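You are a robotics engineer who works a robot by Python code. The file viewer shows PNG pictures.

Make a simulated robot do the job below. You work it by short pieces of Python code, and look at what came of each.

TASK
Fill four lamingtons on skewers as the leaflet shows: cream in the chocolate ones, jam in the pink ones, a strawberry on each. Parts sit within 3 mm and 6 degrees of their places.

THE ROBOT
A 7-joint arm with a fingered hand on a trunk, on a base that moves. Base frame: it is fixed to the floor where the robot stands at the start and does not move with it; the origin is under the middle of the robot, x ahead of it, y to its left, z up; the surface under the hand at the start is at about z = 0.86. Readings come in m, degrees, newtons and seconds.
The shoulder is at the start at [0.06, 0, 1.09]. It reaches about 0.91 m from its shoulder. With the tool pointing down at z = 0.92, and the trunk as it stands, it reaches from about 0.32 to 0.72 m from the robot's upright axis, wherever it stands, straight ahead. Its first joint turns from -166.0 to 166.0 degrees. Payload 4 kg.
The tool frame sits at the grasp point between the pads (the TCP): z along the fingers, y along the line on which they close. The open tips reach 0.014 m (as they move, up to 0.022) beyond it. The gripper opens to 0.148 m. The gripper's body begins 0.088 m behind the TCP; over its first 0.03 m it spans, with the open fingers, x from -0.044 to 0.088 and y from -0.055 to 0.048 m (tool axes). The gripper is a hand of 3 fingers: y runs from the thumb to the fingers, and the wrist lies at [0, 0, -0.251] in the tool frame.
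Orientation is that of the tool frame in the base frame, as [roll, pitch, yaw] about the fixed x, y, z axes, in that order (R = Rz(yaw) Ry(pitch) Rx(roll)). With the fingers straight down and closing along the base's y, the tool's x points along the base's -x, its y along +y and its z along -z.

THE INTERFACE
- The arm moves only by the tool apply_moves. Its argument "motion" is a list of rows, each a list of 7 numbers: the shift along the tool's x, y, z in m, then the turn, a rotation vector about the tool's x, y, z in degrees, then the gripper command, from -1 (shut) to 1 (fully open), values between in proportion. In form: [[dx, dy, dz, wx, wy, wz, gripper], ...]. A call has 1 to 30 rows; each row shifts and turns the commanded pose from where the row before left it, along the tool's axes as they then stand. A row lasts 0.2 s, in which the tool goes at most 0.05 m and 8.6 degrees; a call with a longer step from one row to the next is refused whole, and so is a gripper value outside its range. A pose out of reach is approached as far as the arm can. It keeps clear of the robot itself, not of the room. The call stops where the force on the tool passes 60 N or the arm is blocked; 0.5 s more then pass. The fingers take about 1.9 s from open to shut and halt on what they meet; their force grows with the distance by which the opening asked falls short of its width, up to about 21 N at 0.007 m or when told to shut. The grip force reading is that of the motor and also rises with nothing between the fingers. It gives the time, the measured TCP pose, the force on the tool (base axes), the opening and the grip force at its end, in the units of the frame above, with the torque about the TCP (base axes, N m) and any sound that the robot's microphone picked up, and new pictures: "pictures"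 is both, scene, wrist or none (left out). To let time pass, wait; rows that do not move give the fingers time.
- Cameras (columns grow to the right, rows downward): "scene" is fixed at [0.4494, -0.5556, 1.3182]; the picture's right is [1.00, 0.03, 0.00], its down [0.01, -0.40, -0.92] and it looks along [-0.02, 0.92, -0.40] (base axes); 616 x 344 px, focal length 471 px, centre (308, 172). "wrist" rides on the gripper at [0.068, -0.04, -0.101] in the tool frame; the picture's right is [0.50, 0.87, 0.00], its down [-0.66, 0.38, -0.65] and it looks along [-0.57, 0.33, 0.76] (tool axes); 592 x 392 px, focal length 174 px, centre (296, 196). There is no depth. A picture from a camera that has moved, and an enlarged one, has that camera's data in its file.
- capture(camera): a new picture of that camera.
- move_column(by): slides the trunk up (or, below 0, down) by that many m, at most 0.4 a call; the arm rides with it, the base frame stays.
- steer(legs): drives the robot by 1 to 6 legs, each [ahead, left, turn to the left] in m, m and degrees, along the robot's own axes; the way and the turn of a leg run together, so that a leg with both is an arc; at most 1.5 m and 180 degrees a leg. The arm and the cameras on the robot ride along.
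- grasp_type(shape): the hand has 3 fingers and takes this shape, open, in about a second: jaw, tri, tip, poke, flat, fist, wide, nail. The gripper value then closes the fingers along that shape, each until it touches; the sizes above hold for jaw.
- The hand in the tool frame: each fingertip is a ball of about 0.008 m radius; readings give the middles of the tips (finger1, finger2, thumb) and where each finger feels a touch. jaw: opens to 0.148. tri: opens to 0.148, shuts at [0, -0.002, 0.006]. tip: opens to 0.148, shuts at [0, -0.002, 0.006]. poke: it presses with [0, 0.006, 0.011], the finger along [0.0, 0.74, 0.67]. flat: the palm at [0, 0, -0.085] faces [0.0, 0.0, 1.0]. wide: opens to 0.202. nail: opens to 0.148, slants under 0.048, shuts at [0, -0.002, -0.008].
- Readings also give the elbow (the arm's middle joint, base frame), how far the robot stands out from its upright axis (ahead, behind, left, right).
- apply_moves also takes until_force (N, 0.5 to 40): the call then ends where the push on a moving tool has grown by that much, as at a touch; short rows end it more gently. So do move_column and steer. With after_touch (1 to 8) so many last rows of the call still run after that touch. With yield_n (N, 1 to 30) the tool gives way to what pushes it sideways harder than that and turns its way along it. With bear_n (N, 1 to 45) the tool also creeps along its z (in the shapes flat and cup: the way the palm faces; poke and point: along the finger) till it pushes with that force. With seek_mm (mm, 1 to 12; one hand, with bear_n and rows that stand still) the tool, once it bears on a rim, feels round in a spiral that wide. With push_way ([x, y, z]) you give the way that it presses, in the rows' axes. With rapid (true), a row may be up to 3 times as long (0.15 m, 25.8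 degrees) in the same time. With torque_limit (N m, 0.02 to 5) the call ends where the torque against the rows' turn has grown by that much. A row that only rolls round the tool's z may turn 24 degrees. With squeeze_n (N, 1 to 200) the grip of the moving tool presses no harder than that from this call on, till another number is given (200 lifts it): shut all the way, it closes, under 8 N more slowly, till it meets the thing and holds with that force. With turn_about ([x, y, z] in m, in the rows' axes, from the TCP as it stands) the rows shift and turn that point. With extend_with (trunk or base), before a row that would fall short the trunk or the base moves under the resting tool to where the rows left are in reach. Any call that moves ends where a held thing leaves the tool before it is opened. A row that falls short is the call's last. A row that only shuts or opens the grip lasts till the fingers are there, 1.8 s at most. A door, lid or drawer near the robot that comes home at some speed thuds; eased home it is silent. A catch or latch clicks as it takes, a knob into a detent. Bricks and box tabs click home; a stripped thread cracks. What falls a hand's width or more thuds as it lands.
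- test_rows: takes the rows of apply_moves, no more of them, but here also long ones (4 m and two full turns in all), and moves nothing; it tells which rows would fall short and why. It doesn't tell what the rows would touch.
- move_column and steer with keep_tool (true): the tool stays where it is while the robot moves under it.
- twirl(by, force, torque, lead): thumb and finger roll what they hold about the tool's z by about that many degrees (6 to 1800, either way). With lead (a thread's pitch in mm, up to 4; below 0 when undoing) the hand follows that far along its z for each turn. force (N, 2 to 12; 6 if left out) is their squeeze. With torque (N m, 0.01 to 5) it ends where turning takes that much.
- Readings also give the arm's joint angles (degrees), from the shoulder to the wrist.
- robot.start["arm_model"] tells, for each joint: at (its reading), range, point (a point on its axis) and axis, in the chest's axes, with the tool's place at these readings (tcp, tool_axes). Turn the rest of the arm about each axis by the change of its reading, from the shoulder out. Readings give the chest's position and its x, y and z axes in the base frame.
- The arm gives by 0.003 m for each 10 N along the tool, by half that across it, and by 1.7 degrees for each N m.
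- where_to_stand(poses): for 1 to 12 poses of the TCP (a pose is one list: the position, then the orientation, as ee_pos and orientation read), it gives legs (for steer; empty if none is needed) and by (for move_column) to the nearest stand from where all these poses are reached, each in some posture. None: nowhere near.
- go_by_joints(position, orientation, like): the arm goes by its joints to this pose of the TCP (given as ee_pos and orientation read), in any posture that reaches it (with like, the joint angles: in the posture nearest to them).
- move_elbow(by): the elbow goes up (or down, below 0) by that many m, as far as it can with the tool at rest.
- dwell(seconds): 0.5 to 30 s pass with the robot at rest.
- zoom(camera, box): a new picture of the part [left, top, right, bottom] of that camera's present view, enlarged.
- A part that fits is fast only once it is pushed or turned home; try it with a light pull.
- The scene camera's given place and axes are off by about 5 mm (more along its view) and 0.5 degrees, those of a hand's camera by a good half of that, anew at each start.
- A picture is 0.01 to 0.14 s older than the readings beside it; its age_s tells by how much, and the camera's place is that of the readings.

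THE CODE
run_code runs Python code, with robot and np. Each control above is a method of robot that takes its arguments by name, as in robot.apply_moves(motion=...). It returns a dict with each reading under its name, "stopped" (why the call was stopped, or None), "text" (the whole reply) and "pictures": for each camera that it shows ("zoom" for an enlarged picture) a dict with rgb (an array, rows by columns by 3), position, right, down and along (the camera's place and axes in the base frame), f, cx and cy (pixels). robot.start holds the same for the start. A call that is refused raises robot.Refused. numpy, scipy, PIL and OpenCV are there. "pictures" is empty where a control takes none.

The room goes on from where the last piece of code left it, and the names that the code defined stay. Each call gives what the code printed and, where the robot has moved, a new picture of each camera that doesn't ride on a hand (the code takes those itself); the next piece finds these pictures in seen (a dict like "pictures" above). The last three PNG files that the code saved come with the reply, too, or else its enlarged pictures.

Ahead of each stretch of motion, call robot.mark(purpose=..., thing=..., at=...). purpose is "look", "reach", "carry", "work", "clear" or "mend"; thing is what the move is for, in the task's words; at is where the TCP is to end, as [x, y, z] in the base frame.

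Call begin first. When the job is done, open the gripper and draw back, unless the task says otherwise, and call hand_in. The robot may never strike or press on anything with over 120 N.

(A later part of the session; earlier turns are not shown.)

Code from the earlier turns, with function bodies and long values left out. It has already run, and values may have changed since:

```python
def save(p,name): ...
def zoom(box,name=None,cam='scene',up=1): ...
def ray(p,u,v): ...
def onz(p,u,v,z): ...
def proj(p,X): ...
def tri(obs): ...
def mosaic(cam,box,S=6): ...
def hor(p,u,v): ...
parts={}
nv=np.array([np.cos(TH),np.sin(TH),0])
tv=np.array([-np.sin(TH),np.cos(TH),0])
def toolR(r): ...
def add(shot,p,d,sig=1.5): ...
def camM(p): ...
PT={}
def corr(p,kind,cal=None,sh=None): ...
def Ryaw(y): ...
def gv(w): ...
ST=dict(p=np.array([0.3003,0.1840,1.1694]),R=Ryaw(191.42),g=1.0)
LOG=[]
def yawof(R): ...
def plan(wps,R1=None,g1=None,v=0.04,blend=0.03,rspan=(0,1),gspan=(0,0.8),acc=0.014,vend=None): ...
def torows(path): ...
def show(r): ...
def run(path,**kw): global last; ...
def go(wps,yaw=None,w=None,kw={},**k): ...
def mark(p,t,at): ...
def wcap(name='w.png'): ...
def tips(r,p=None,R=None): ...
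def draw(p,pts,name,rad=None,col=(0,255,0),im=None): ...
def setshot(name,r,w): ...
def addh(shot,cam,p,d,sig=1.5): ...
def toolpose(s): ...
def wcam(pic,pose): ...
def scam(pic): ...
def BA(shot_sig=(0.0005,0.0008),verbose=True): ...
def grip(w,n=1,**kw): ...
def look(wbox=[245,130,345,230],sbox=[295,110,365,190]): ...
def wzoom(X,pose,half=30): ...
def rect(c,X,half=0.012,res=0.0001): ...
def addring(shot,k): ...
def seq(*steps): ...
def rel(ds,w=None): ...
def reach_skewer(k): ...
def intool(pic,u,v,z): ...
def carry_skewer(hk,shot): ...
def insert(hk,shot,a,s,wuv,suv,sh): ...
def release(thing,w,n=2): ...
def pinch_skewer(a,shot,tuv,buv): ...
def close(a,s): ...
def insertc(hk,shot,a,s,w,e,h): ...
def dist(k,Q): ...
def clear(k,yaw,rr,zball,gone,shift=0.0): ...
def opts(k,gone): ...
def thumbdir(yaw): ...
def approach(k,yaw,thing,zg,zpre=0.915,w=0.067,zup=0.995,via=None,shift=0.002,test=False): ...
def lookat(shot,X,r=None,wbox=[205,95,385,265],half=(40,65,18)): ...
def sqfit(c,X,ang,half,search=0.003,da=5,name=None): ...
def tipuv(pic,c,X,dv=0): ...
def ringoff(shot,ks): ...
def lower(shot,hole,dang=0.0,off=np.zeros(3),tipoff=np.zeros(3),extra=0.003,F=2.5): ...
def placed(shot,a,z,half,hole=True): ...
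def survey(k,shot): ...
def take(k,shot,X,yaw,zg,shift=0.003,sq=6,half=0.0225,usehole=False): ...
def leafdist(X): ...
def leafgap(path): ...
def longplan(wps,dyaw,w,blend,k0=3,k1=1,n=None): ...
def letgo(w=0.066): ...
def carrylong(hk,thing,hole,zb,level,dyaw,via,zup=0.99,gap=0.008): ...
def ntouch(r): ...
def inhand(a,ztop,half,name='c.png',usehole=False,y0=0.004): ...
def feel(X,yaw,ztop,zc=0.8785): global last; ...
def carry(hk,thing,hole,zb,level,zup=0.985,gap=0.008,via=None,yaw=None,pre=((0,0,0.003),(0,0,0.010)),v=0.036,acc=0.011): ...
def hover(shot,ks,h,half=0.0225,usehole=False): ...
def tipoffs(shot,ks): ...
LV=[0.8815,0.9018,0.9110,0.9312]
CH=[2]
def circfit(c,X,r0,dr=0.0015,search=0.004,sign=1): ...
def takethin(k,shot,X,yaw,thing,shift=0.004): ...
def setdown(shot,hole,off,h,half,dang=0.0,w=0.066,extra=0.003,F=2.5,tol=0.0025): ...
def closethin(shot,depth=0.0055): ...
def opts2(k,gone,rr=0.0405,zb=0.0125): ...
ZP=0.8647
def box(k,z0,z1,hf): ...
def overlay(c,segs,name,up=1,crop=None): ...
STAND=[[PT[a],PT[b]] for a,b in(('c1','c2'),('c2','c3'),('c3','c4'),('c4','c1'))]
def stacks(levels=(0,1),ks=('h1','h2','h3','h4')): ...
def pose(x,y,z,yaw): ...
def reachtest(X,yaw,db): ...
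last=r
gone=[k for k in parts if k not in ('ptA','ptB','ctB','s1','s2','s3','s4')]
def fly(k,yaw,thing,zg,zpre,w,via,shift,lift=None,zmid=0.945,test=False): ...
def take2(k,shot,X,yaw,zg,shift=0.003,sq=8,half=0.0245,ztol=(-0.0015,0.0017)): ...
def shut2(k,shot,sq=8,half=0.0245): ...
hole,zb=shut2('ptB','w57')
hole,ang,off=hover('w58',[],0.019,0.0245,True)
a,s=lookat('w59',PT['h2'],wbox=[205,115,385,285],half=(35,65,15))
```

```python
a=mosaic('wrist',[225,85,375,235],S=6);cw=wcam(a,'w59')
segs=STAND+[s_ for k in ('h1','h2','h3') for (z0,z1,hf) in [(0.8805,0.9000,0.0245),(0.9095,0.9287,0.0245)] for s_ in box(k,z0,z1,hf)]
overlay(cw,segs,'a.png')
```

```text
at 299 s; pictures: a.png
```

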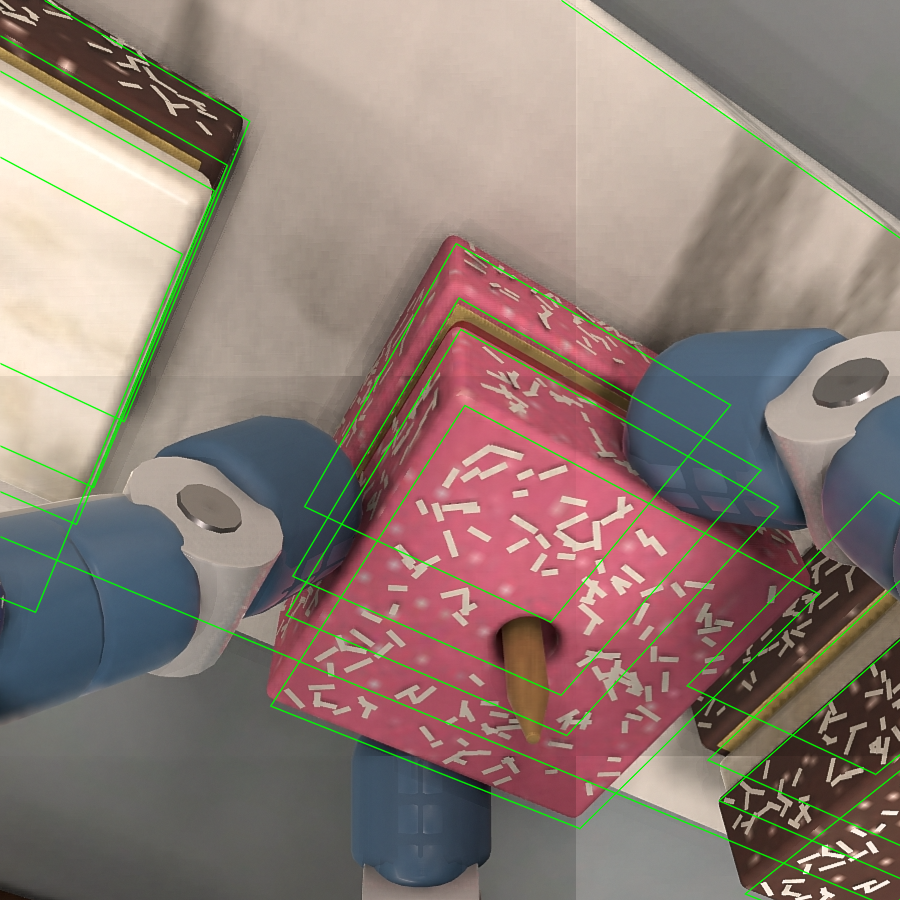

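```python
mark('clear','pink top',ST['p']+[0,0,0.06])
r=run(rel([[0,0,0]],w=0.061));print(r['fingertips'])
gone.append('ptB');opts('ctB',gone);opts('ptA',gone)
a,s=lookat('w60',PT['h2'],wbox=[165,95,385,285],half=(35,65,15))
```

```text
t 300.2 pos [0.2491, 0.5655, 0.9269] err mm [-0.8  1.5 -0.6] ori [180.0, 0.1, -168.1] F [-0.5, -0.6, -0.1] w 0.0645 gf 0.1 stop None
   > mean force: [-0.01, -0.32, 0.85]
   > joints allow a turn about the tool's z of: [240.0, -170.0]
[[0.0383, 0.0208, 0.0063], [-0.0348, 0.0204, 0.0056], [0.0002, -0.0375, 0.0059]]
   ctB yaw 20.5 gap -8.0 (s3) ball centre to paper edge -3.7
   ctB yaw 110.5 gap -10.0 (s3) ball centre to paper edge 10.8
   ctB yaw 200.5 gap 13.9 (s3) ball centre to paper edge 2.0
   ctB yaw 290.5 gap 14.7 (s3) ball centre to paper edge -8.4
   ptA yaw 45.6 gap -4.8 (s4) ball centre to paper edge 3.3
   ptA yaw 135.6 gap 17.9 (s4) ball centre to paper edge 14.9
   ptA yaw 225.6 gap 28.4 (s4) ball centre to paper edge 2.7
   ptA yaw 315.6 gap 4.3 (s4) ball centre to paper edge -1.5
w60 tool [0.2491 0.5653 0.9271] cam-ee mm [-0.071  -0.3455  0.385 ] rot diff deg [ 0.0525 -0.0796 -0.0081]
at 300 s; pictures: scene, a.png, b.png
```

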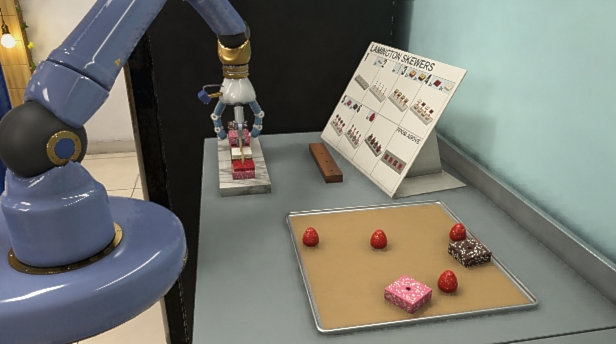

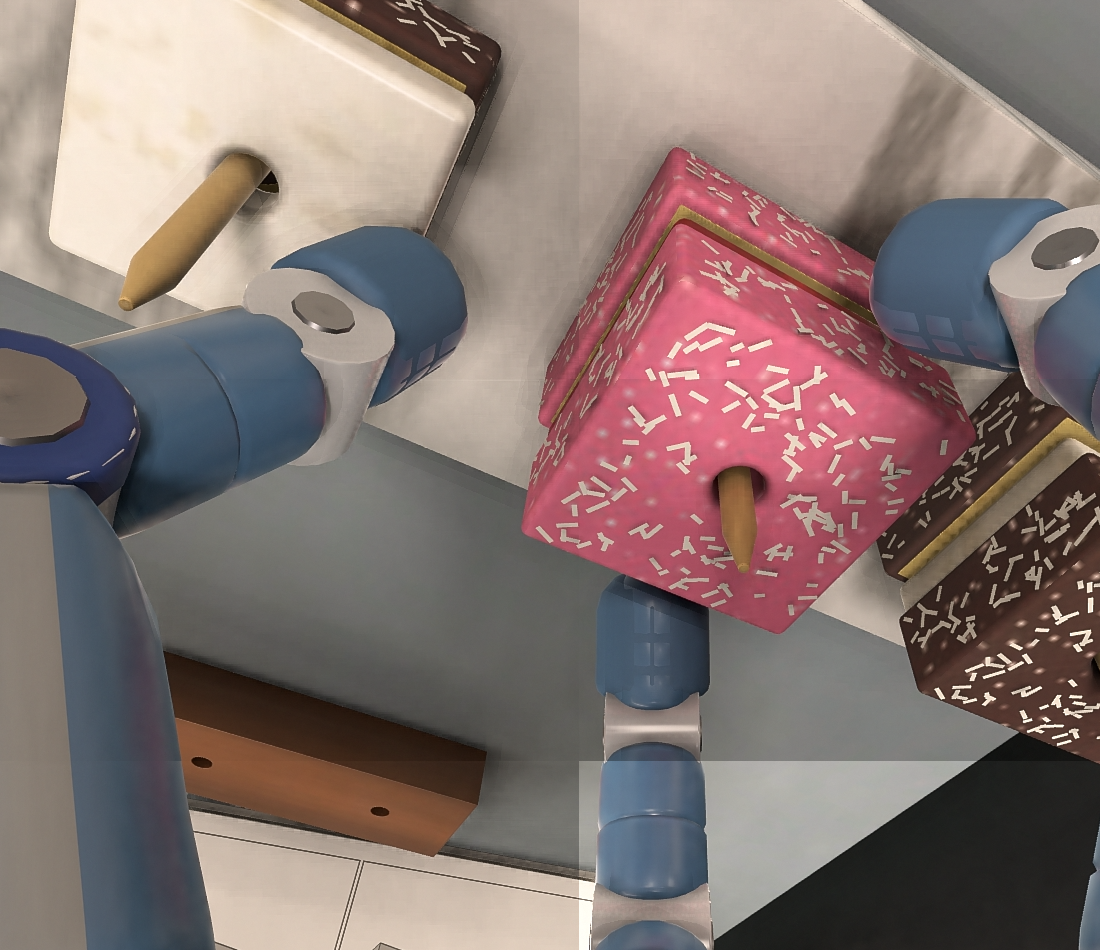

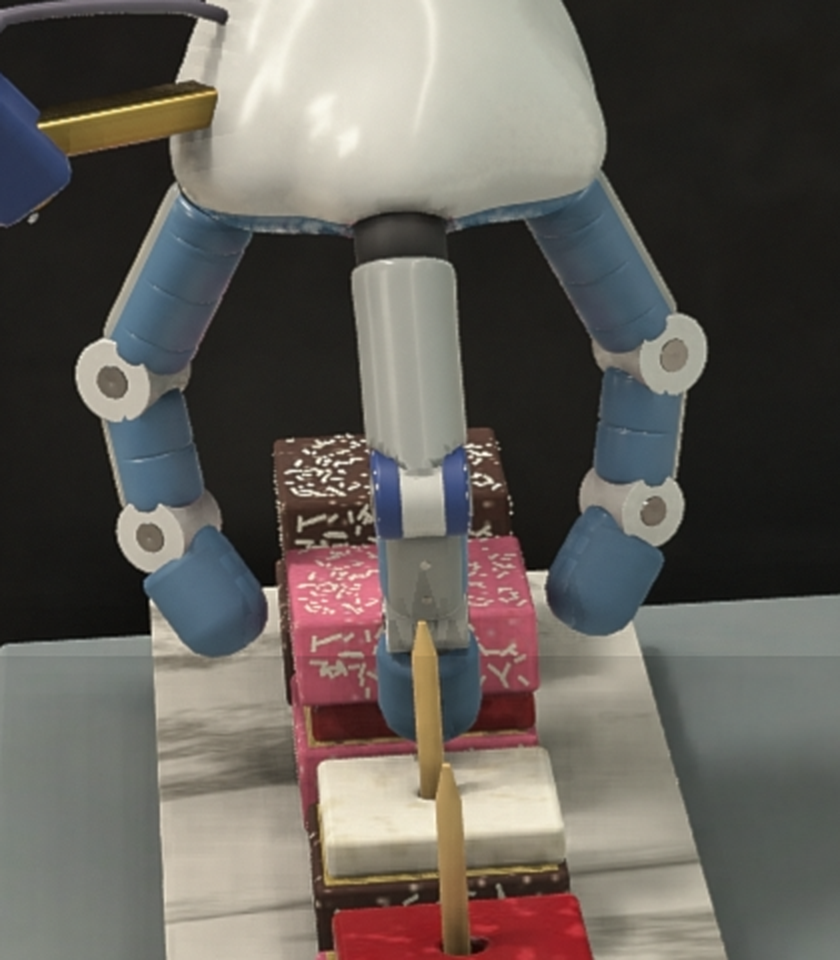

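```python
ST['p']=toolpose('w60')[0].copy()
r=fly('ctB',200.5,'chocolate top',0.8825,0.918,0.066,nv*0.47+tv*0.25+[0,0,0.985],0.002,lift=0.995)
if r: CH[0]=0;X,ang=survey('ctB','w61')
```

```text
21 every row is in reach
fingertips at the last pose, as now bent (base frame): [[0.66, 0.131, 0.914], [0.729, 0.156, 0.914], [0.716, 0.089, 0.914]] leaflet gap 0.091
t 304.9 pos [0.7029, 0.1253, 0.9203] err mm [ 0.7 -0.3  2.3] ori [-179.8, 0.0, -159.7] F [0.3, 0.9, -0.3] w 0.0663 gf 0.0 stop None
   > joints allow a turn about the tool's z of: [290.0, -80.0]
[[0.035, 0.0207, 0.006], [-0.0348, 0.0204, 0.0056], [-0.0006, -0.0412, 0.0061]] [9.4, 64.8, 11.9, 37.7, -11.2, 78.1, -100.9]
w61 tool [0.7031 0.1251 0.9201] cam-ee mm [ 0.3445 -0.3223 -0.4885] rot diff deg [ 0.1508 -0.1559 -0.0816]
hole [0.7031 0.1265 0.8828] d mm [ 1.6 -1. ] r 0.0038 sc 23 | square [ 0.3 -0.3] ang 21.0 was 20.5 sc 24
at 305 s; pictures: scene, a.png, b.png, c.png
```

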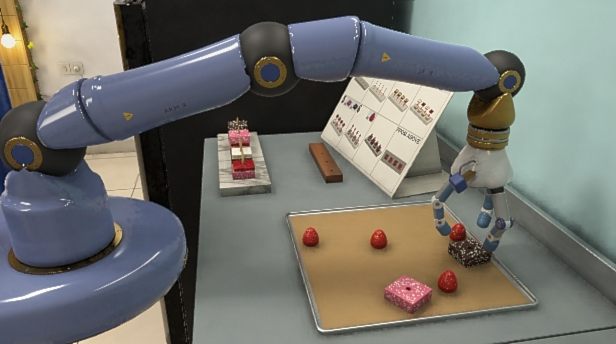

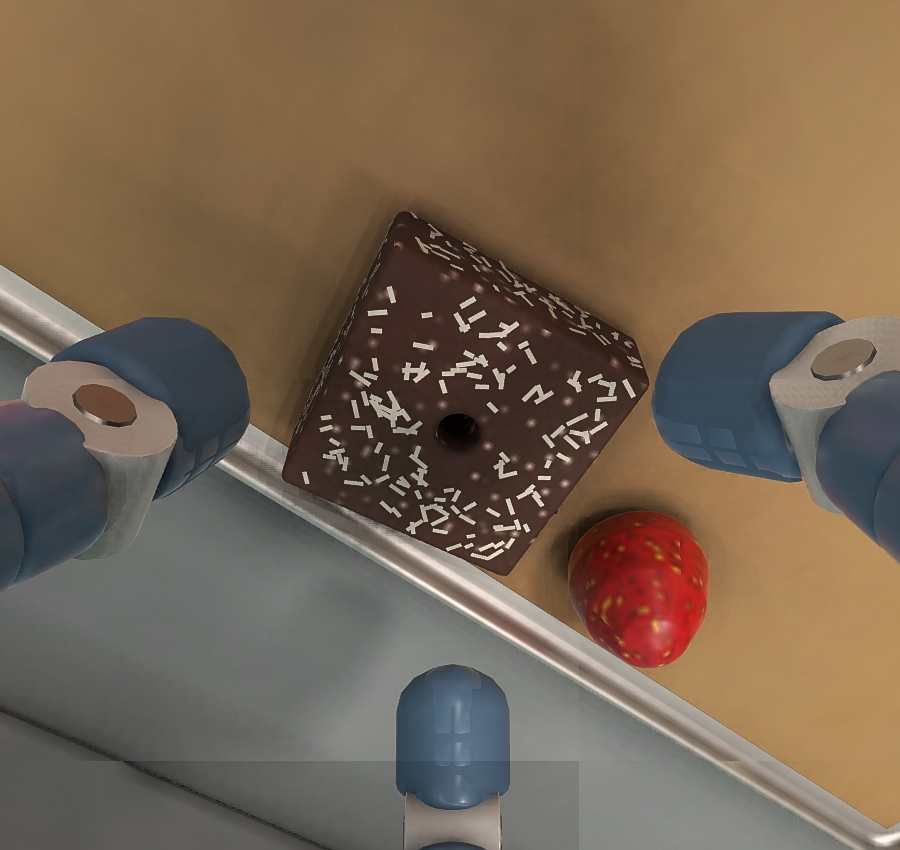

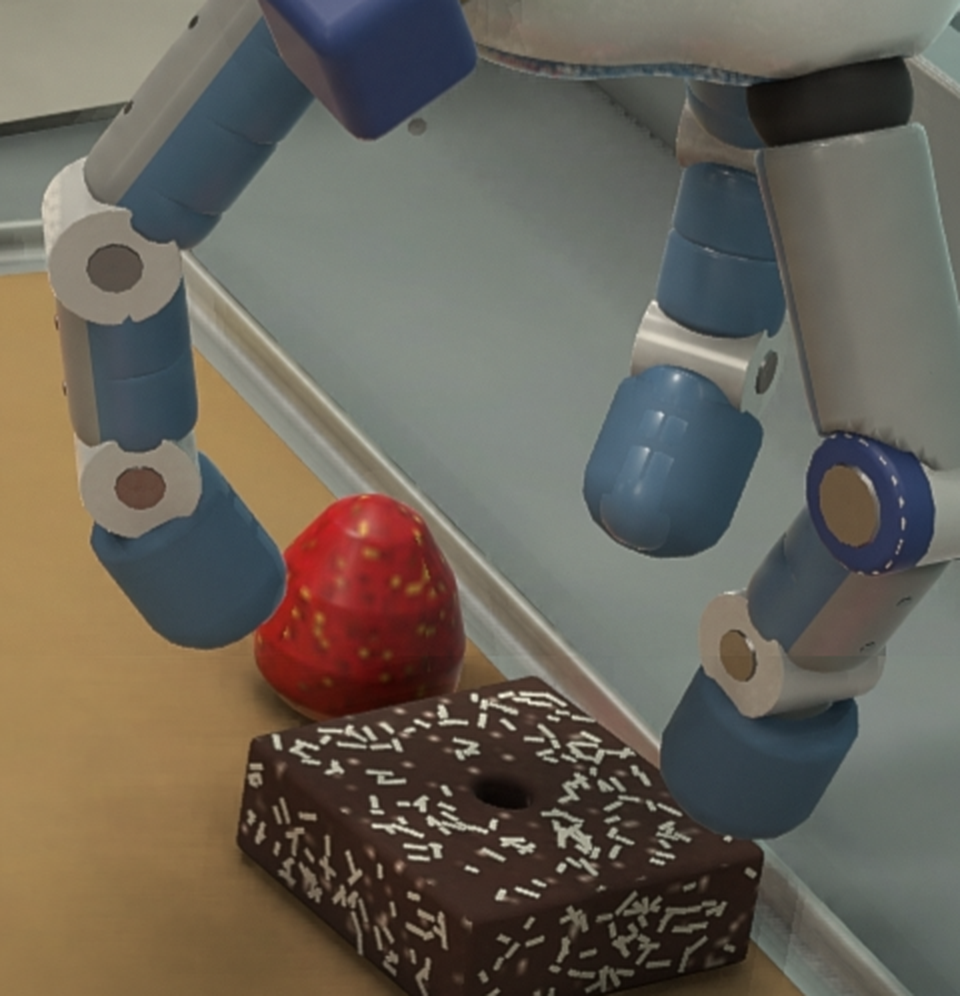

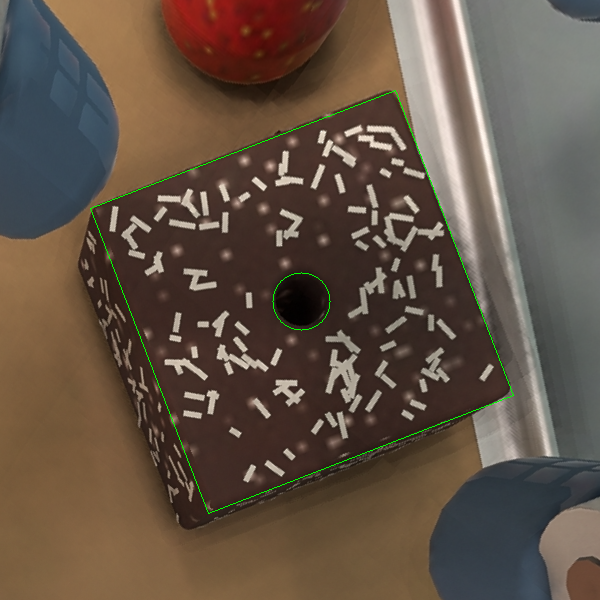

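```python
prev=None
for q in LOG:
    d=q[2]
    if prev is not None and prev['grip_width']-d['grip_width']>0.008 and d['clock']>100 and abs(d['ee_pos'][2]-prev['ee_pos'][2])<0.002:
        print(d['clock'],'dt',round(d['clock']-prev['clock'],1),'z',d['ee_pos'][2],'w',prev['grip_width'],d['grip_width'],'gf',d['gripper_force'],np.round(np.array(d['fingertips'])[:,:2]*1000,1).tolist(),[None if t is None else np.round(np.array(t)*1000,1).tolist() for t in (d.get('touch') or [])])
    prev=d
```

```text
113.5 dt 1.7 z 0.8829 w 0.066 0.0482 gf 6.0 [[31.3, 17.6], [-29.8, 15.9], [0.6, -26.7]] [[25.3, 17.0, 6.0], [-24.7, 16.4, 5.7], [0.2, -21.2, 4.6]]
133.6 dt 1.5 z 0.8812 w 0.0666 0.0474 gf 6.1 [[30.0, 17.3], [-32.2, 17.0], [0.1, -25.8]] [[22.7, 16.9, 5.6], [-25.7, 17.3, 6.1], [-0.2, -19.7, 4.5]]
152.0 dt 1.7 z 0.8781 w 0.0644 0.0429 gf 0.0 [[31.0, 18.4], [-30.9, 17.7], [0.1, -22.4]] [[28.4, 18.8, 13.3], [-29.0, 18.1, 13.7], None]
157.6 dt 2.3 z 0.8807 w 0.0638 0.0375 gf 5.0 [[28.5, 16.1], [-29.8, 16.2], [0.4, -15.7]] [[23.1, 15.5, 8.2], [-24.1, 16.5, 7.0], [-0.1, -11.1, 7.1]]
236.7 dt 0.9 z 0.8852 w 0.0612 0.0429 gf 1.7 [[28.7, 14.8], [-25.6, 14.1], [-0.1, -26.9]] [[24.0, 17.3, 13.2], [-23.5, 15.1, 13.0], [-0.7, -24.1, 11.3]]
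244.1 dt 1.5 z 0.881 w 0.0626 0.0462 gf 2.3 [[30.2, 16.7], [-28.9, 16.2], [0.8, -26.2]] [[24.0, 15.9, 6.5], [-22.9, 16.0, 7.0], [0.5, -19.4, 7.4]]
262.5 dt 1.5 z 0.8834 w 0.0661 0.0433 gf 0.0 [[33.2, 18.9], [-31.4, 18.6], [-0.6, -22.2]] [None, None, [-0.2, -14.1, 5.8]]
265.7 dt 2.0 z 0.8818 w 0.0674 0.0422 gf 8.3 [[30.9, 17.2], [-30.3, 16.7], [-0.8, -20.6]] [[25.6, 16.8, 5.6], [-22.9, 16.4, 5.9], [0.0, -14.2, 5.1]]
286.7 dt 1.7 z 0.8835 w 0.0673 0.045 gf 0.0 [[32.6, 18.8], [-32.6, 19.6], [-1.0, -23.0]] []
289.7 dt 2.2 z 0.8834 w 0.0652 0.0382 gf 8.0 [[32.2, 16.4], [-30.6, 15.2], [0.4, -16.3]] [[25.6, 16.7, 5.3], [-24.2, 15.9, 5.8], [-0.6, -11.0, 5.1]]
at 305 s; pictures: none, as the robot has not moved
```

```python
def down(k,shot,X,yaw,zg,shift=0.003,dx=0.001):
    ST['p']=(toolpose(shot)[0]+ST['p'])/2;X=X+thumbdir(yaw)*shift-Ryaw(yaw)[:,0]*dx
    r=go([[X[0],X[1],zg+0.022],[X[0],X[1],zg]],yaw=yaw,rspan=(0,0.3),v=0.008,acc=0.006,blend=0.005,kw=dict(until_force=3));assert not r['stopped']
    a=mosaic('wrist',[240,115,365,235],S=5);setshot(shot+'l',r,a);p=toolpose(shot+'l')[0];ST['p']=(ST['p']+p)/2
    return inhand(a,ST['p'][2]-parts[k]['p'][2],0.0245,usehole=True,y0=0.003)
hole,ang=down('ctB','w61',X,200.8,0.8815);print(hole,ang,ST['p'])
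if abs(hole[0]-0.0008)<0.001 and 0.8795<ST['p'][2]<0.8835:
    hole,zb=shut2('ctB','w61',sq=7);print(hole,zb,last['fingertips'])
```

```text
t 306.9 pos [0.7051, 0.124, 0.8825] err mm [-0.  -0.1  1. ] ori [-179.7, 0.0, -159.2] F [0.1, 0.2, 0.2] w 0.0663 gf 0.1 stop None
   > joints allow a turn about the tool's z of: [290.0, -80.0]
w61l tool [0.7056 0.1243 0.8821] cam-ee mm [ 1.0433  0.5336 -0.8753] rot diff deg [ 0.2358 -0.0114 -0.0686]
in hand: hole [3.  2.8] r 0.0038 sc 27 square [3.  2.2] ang -0.5 sc 22
[0.0026 0.003 ] -0.5 [0.7054 0.1242 0.8818]
at 307 s; pictures: scene, c.png
```

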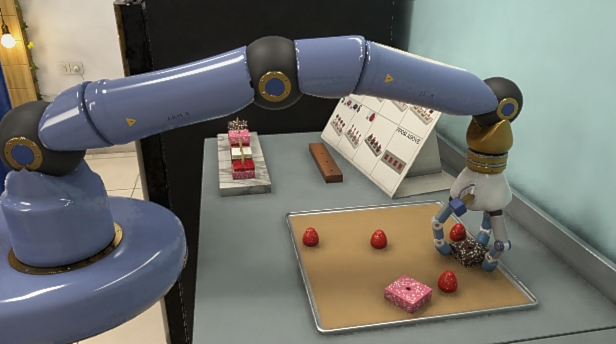

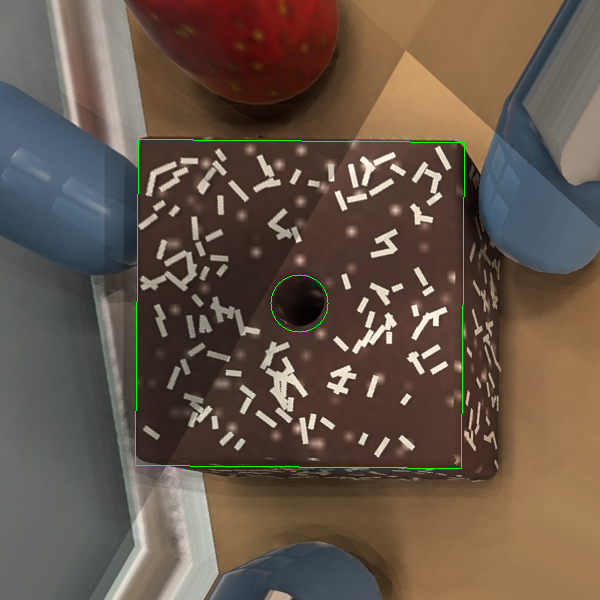

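```python
q=ST['p']+ST['R'][:,0]*0.0015
r=run([(q,ST['R'],ST['g']),(q,ST['R'],gv(0.0))],squeeze_n=7)
print(r['fingertips'])
a=mosaic('wrist',[240,115,365,235],S=5);setshot('w62',r,a);ST['p']=(ST['p']+toolpose('w62')[0])/2
hole,ang=inhand(a,ST['p'][2]-parts['ctB']['p'][2],0.0245,usehole=True,y0=0.006);zb=ST['p'][2]-ZP;print(hole,zb)
```

```text
t 308.8 pos [0.7039, 0.1229, 0.8821] err mm [-0.1 -0.7  0.3] ori [-179.7, 0.1, -159.2] F [-0.2, -0.3, -0.3] w 0.0441 gf 6.9 stop None
   > touch: [[0.0257, 0.0183, 0.0066], [-0.0236, 0.0175, 0.0065], [0.0007, -0.0159, 0.0061]]
   > joints allow a turn about the tool's z of: [290.0, -80.0]
[[0.032, 0.0174, 0.0063], [-0.0315, 0.0164, 0.0063], [0.0005, -0.0221, 0.0054]]
w62 tool [0.7041 0.1231 0.8824] cam-ee mm [0.4895 0.3371 0.56  ] rot diff deg [ 0.2597 -0.0175 -0.023 ]
in hand: hole [2.  8.2] r 0.0038 sc 26 square [1.7 8.2] ang -1.0 sc 23
[0.0016 0.0084] 0.017380604144333622
at 309 s; pictures: scene, c.png
```

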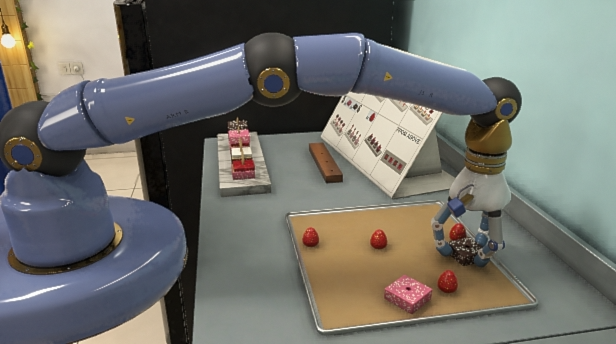

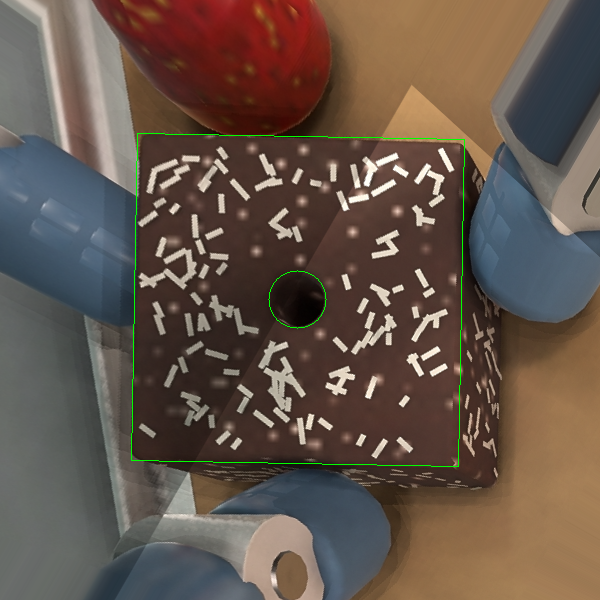

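```python
r=carry('h3','chocolate top',hole,zb,LV[2],via=nv*0.47+tv*0.25+[0,0,0.988])
hole,ang,off=hover('w63',[],0.019,0.0245,True)
```

```text
t 313.8 pos [0.2673, 0.496, 0.9703] err mm [ 1.9  3.1 -0.3] ori [-180.0, -0.1, -167.8] F [0.1, -0.4, 0.6] w 0.0437 gf 6.7 stop None
   > touch: [[0.0258, 0.018, 0.005], [-0.0251, 0.017, 0.0052], [0.0002, -0.0153, 0.0043]]
   > joints allow a turn about the tool's z of: [250.0, -180.0]
w63 tool [0.267  0.4955 0.9713] cam-ee mm [-0.5477 -0.992   2.0819] rot diff deg [ 0.0875 -0.119  -0.0304]
in hand: hole [1.6 9. ] r 0.004 sc 23 square [1.6 8.1] ang -1.0 sc 25
at 314 s; pictures: scene, a.png, b.png, c.png
```

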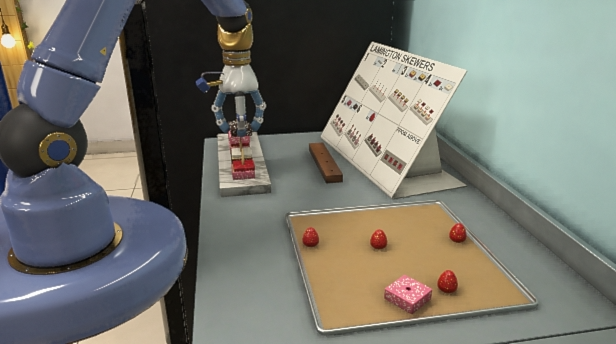

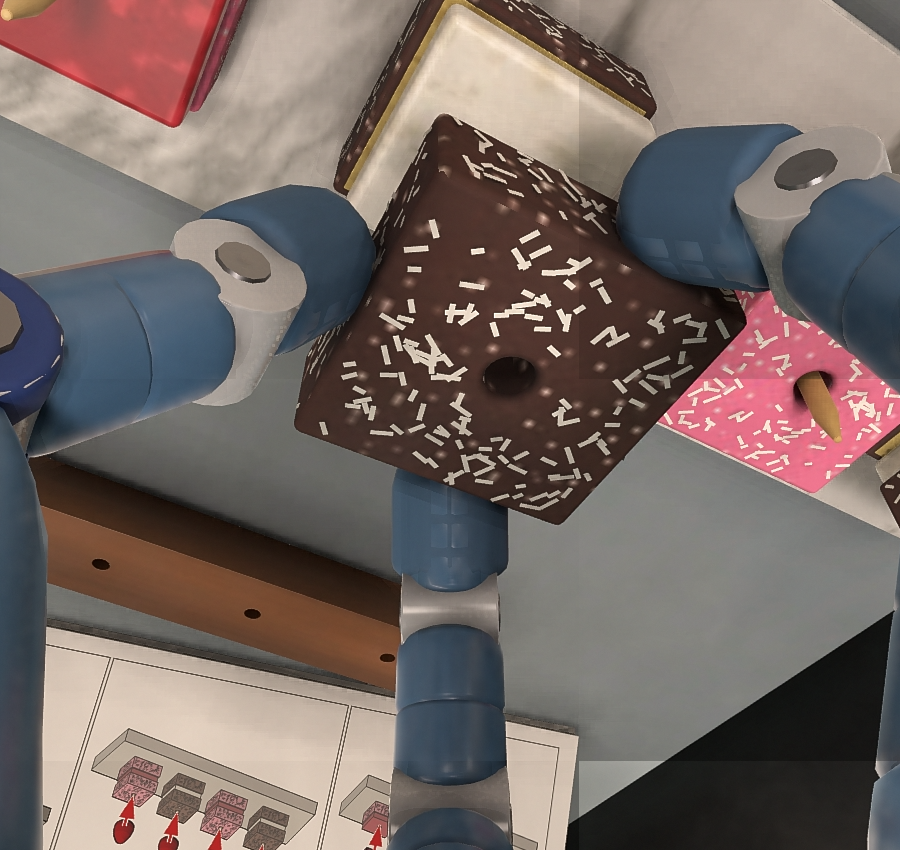

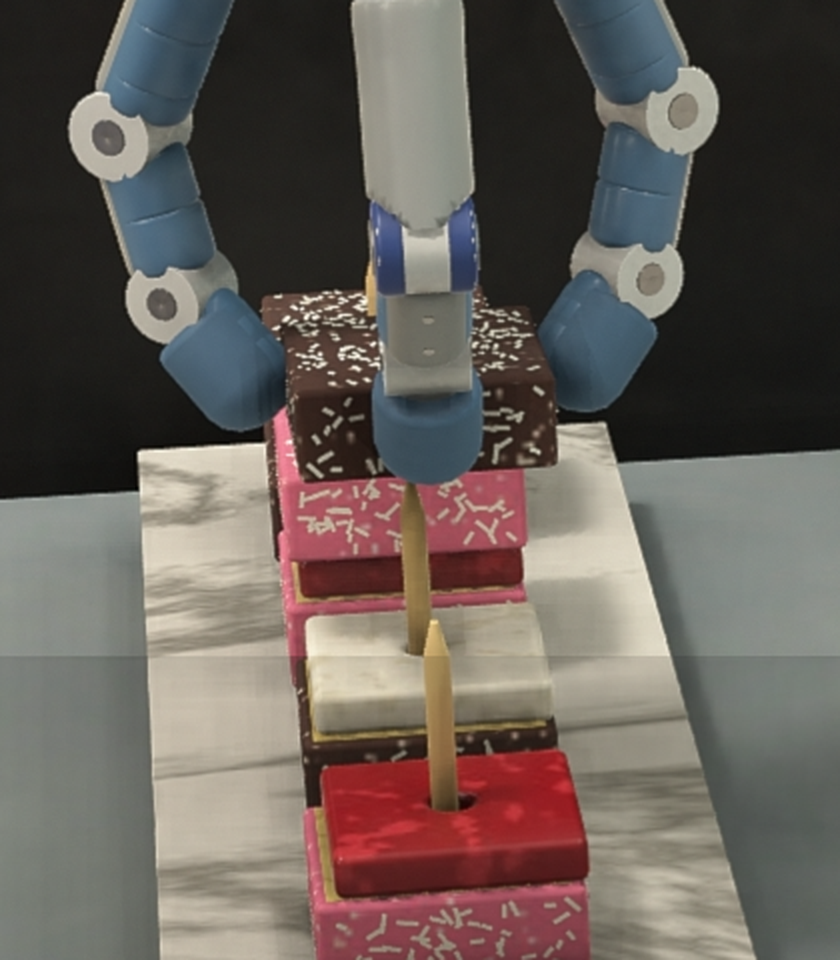

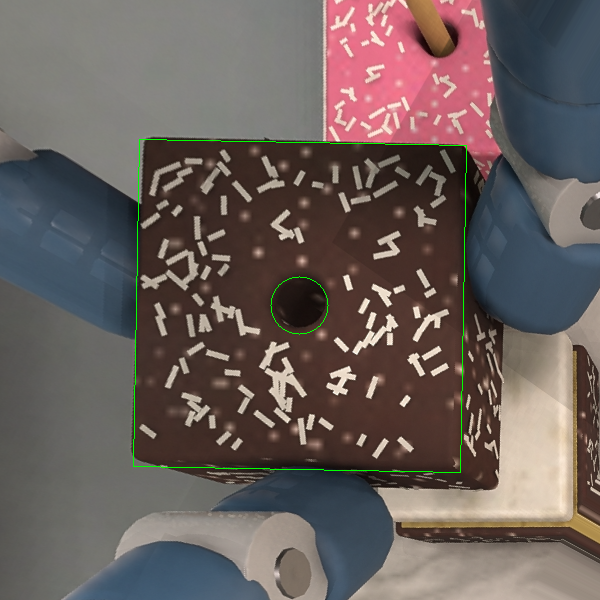

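```python
def ov(shot,wbox=[200,70,400,230],S=5,tops=('h1','h2'),name='a.png'):
    a=mosaic('wrist',wbox,S=S);cw=wcam(a,shot)
    segs=STAND+[s_ for k in ('h1','h2','h3','h4') for s_ in box(k,0.8805,0.9000,0.0245)]+[s_ for k in tops for s_ in box(k,0.9095,0.9287,0.0245)[1::2]]+[s_ for k in ('h1','h2','h3','h4') if k not in tops for s_ in box(k,0.9,0.9095,0.0225)[1::2]]
    overlay(cw,segs,name);return cw
cw=ov('w63')
for k,z,hf in [('h4',0.9095,0.0225),('h3',0.9095,0.0225),('h2',0.9287,0.0245)]:
    X0=np.r_[PT[k][:2],z];X,ang,sc=sqfit(cw,X0,12.14,hf,search=0.004);print(k,1000*(X-X0)[:2],round(ang-12.14,1),round(float(sc)))
```

```text
h4 [1.4 1.4] 0.5 24
h3 [-2.2  1.4] -1.5 24
h2 [1.7 0.5] 1.0 21
at 314 s; pictures: a.png
```

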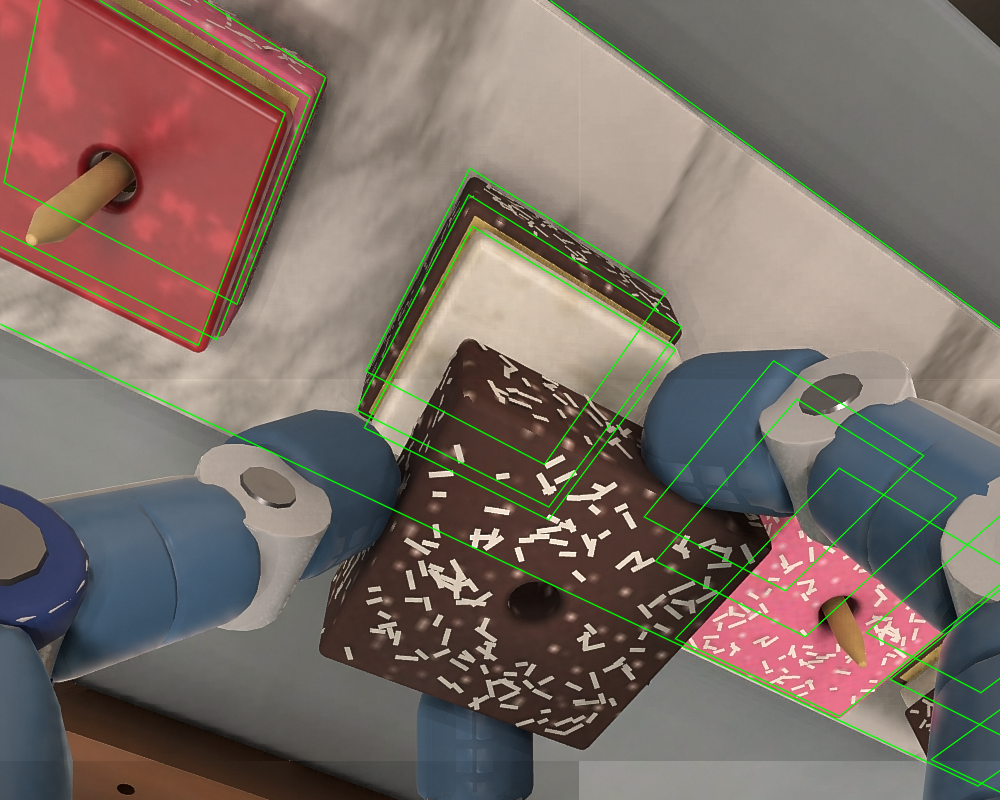

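```python
r=lower('w63',np.array([0.0014,0.0087]),dang=-0.8,off=np.array([0.0003,0.0007,0]),tipoff=np.array([-0.0003,0,0]))
a,s=lookat('w64',PT['h3'],wbox=[205,115,385,285],half=(35,65,15))
placed('w64',a,0.9290,0.0245);cw=ov('w64',tops=('h1','h2','h3'))
```

```text
shift mm [-1.5516 -2.3181] final z 0.9283806041443337
t 317.2 pos [0.2646, 0.4917, 0.9275] err mm [0. 0. 0.] ori [-180.0, 0.0, -168.8] F [0.1, -0.7, 1.4] w 0.0428 gf 7.0 stop stopped in row 14: the force on the tool changed by as much as was asked; the commanded pose now lies on the row's line, as far along as the tool got
   > touch: [[0.0256, 0.0176, 0.0053], [-0.0258, 0.0167, 0.0048], [-0.0001, -0.0153, 0.0049]]
   > joints allow a turn about the tool's z of: [250.0, -180.0]
   > stopped in row 14: the force on the tool changed by as much as was asked; the commanded pose now lies on the row's line, as far along as the tool got
underside above its level, mm: -0.8806041443336632
w64 tool [0.2652 0.4918 0.9271] cam-ee mm [ 1.1177  0.1451 -0.7966] rot diff deg [ 0.1643 -0.0552 -0.1008]
placed: off mm [-0.6 -1.2] angle off 0.5 score 24
at 317 s; pictures: scene, b.png, a.png
```

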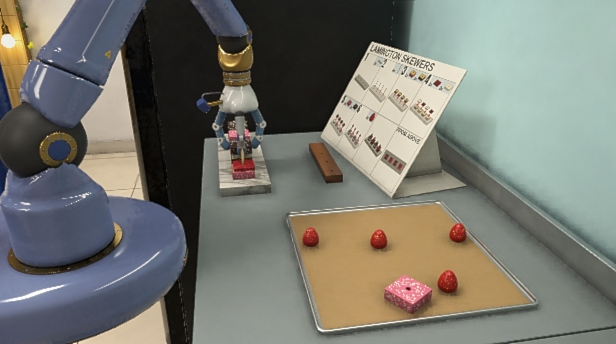

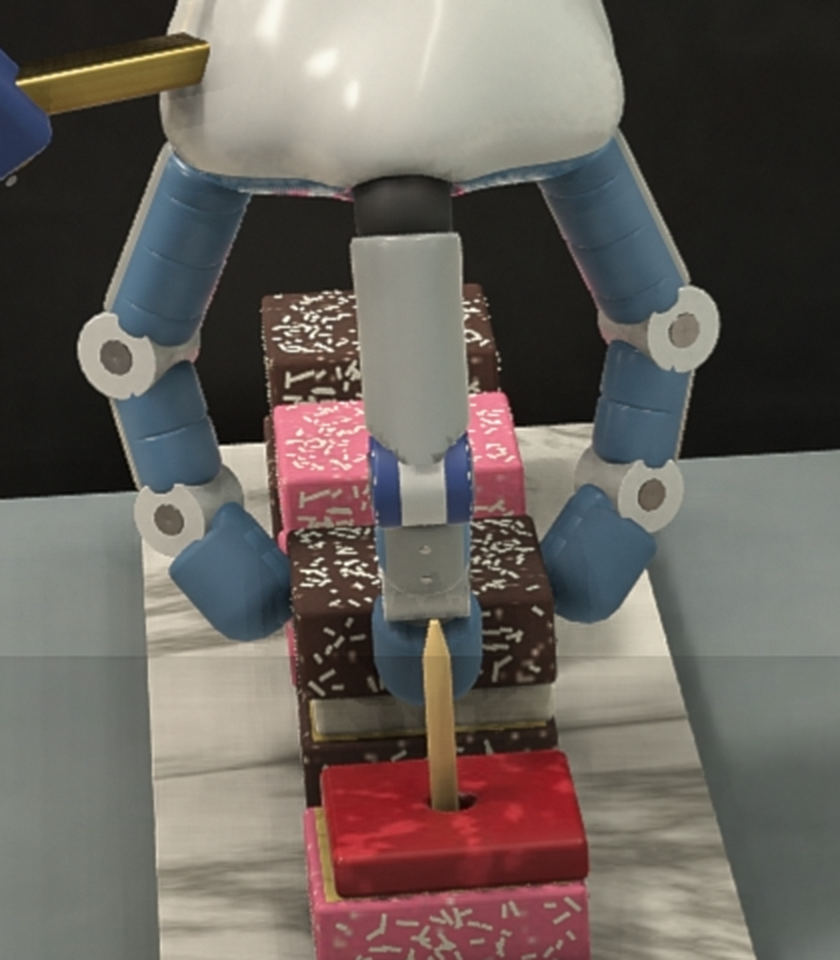

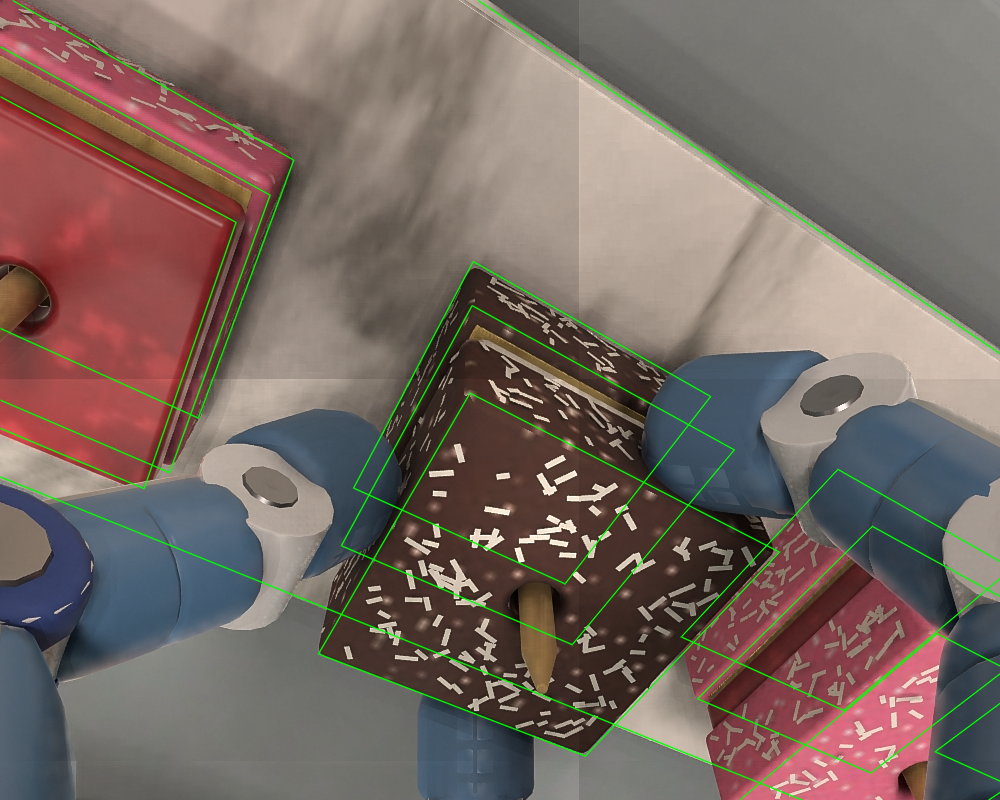

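```python
ST['p']=toolpose('w64')[0].copy()
r=letgo(0.064);print(r['fingertips'])
gone.append('ctB')
r=fly('ptA',135.6,'pink top',0.8815,0.918,0.066,nv*0.45+tv*0.25+[0,0,0.985],0.003,lift=0.995)
if r: CH[0]=0;X,ang=survey('ptA','w65')
```

```text
t 318.7 pos [0.2645, 0.4918, 0.927] err mm [-0.7  0.  -0.1] ori [-180.0, -0.1, -168.8] F [0.9, -0.2, 0.5] w 0.0666 gf 0.1 stop None
   > mean force: [0.21, -0.13, 0.73]
   > joints allow a turn about the tool's z of: [250.0, -180.0]
[[0.0364, 0.0208, 0.0057], [-0.0365, 0.0208, 0.0065], [-0.0004, -0.04, 0.0062]]
20 every row is in reach
fingertips at the last pose, as now bent (base frame): [[0.568, 0.052, 0.914], [0.618, 0.001, 0.913], [0.551, -0.017, 0.913]] leaflet gap 0.165
t 323.2 pos [0.5787, 0.0124, 0.9181] err mm [-0.7  0.1  0.1] ori [-179.9, 0.2, 135.4] F [-0.6, -0.3, 0.5] w 0.0662 gf 0.1 stop None
   > joints allow a turn about the tool's z of: [260.0, -160.0]
[[0.0351, 0.0197, 0.0064], [-0.035, 0.0203, 0.0058], [-0.0001, -0.0408, 0.0064]] [15.5, 38.4, -1.7, 88.1, 1.1, 53.4, -51.7]
w65 tool [0.5789 0.0121 0.9188] cam-ee mm [ 0.3551 -0.593   1.3713] rot diff deg [-0.1057 -0.1219  0.0678]
hole [0.5803 0.0151 0.8828] d mm [-1.2  0.6] r 0.004 sc 46 | square [0. 0.] ang -44.9 was -44.4 sc 29
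at 323 s; pictures: scene, a.png, b.png, c.png
```

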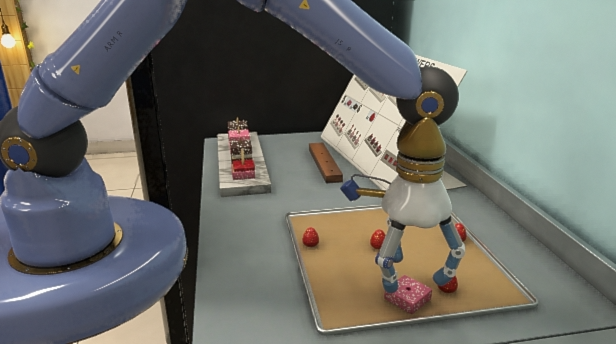

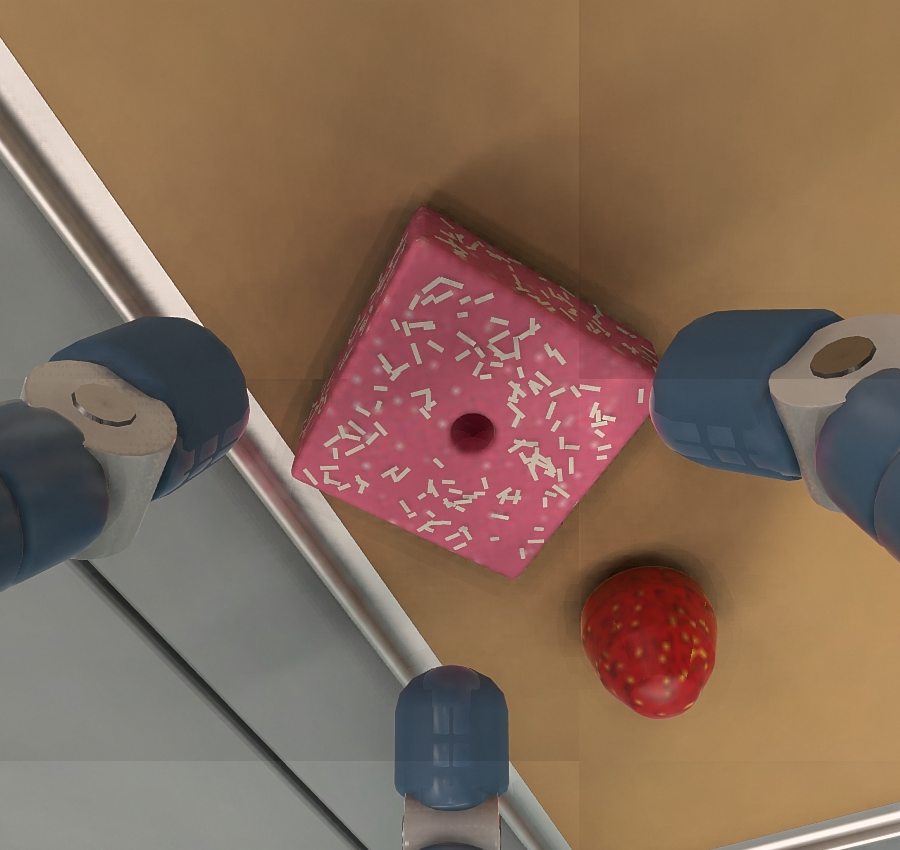

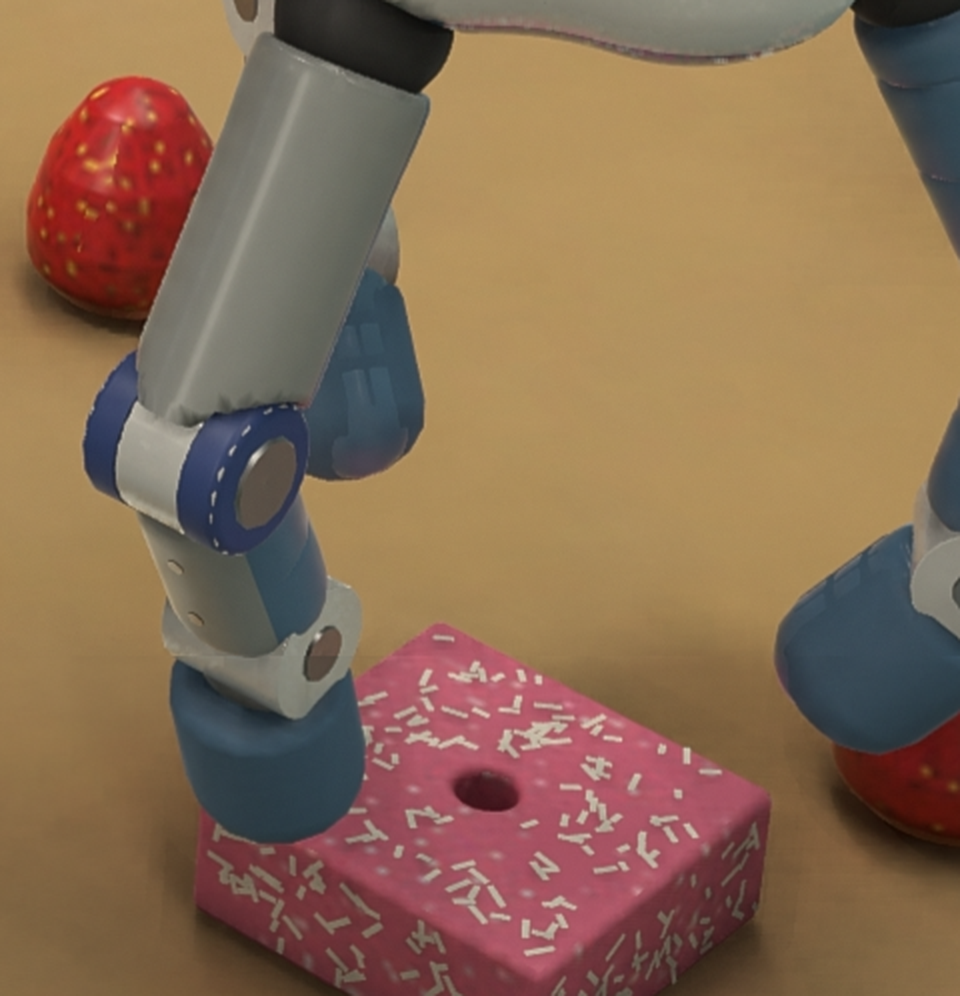

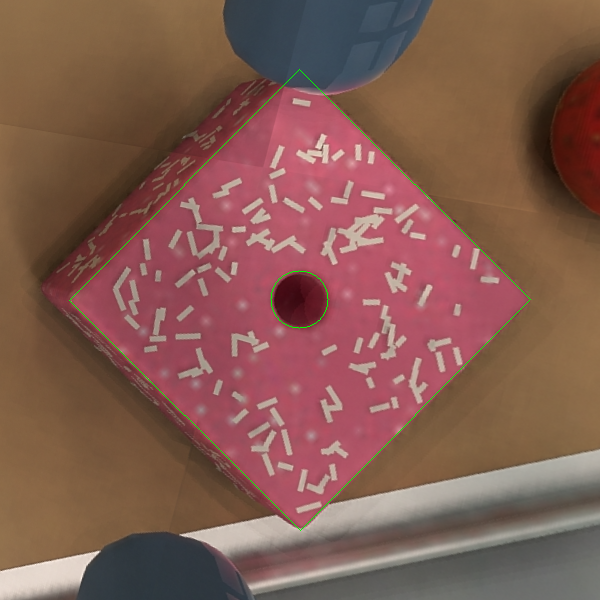

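```python
hole,ang=down('ptA','w65',X,135.2,0.8815,shift=0.002,dx=0.0007);print(hole,ang,ST['p'])
assert 0.8795<ST['p'][2]<0.8835
dx=hole[0]-0.0011
q=ST['p']+ST['R'][:,0]*dx
r=run(([(q,ST['R'],ST['g'])] if abs(dx)>0.0008 else [])+[(q if abs(dx)>0.0008 else ST['p'],ST['R'],gv(0.0))],squeeze_n=7)
print(r['fingertips'])
a=mosaic('wrist',[240,115,365,235],S=5);setshot('w66',r,a);ST['p']=(ST['p']+toolpose('w66')[0])/2
hole,ang=inhand(a,ST['p'][2]-parts['ptA']['p'][2],0.0245,usehole=True,y0=0.006);zb=ST['p'][2]-ZP;print(hole,zb)
```

```text
t 325.1 pos [0.5782, 0.0124, 0.8827] err mm [-1.2 -0.8  1.2] ori [-179.8, 0.1, 135.4] F [0.1, 0.2, -0.7] w 0.0662 gf 0.0 stop None
   > joints allow a turn about the tool's z of: [260.0, -160.0]
w65l tool [0.5781 0.0118 0.8823] cam-ee mm [-0.2579 -1.1916 -0.8552] rot diff deg [ 0.1232 -0.2757  0.071 ]
in hand: hole [1.8 2.8] r 0.004 sc 43 square [1.8 3.1] ang 0.5 sc 31
[0.0014 0.003 ] 0.5 [0.5787 0.0125 0.8819]
t 326.8 pos [0.5782, 0.0125, 0.8826] err mm [-0.5  0.   0.7] ori [-179.8, 0.1, 135.0] F [-0.5, 0.2, 0.3] w 0.0452 gf 0.1 stop None
   > mean force: [-0.22, -0.04, -0.03]
   > joints allow a turn about the tool's z of: [260.0, -160.0]
[[0.0324, 0.0197, 0.006], [-0.033, 0.0181, 0.0062], [-0.0002, -0.0224, 0.0055]]
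w66 tool [0.5785 0.013  0.8825] cam-ee mm [ 0.6653  0.9865 -0.1388] rot diff deg [ 0.047  -0.1311  0.0381]
in hand: hole [1.4 8.8] r 0.004 sc 43 square [1.4 9.1] ang 0.0 sc 31
[0.001 0.009] 0.01750838979461955
at 327 s; pictures: scene, c.png
```

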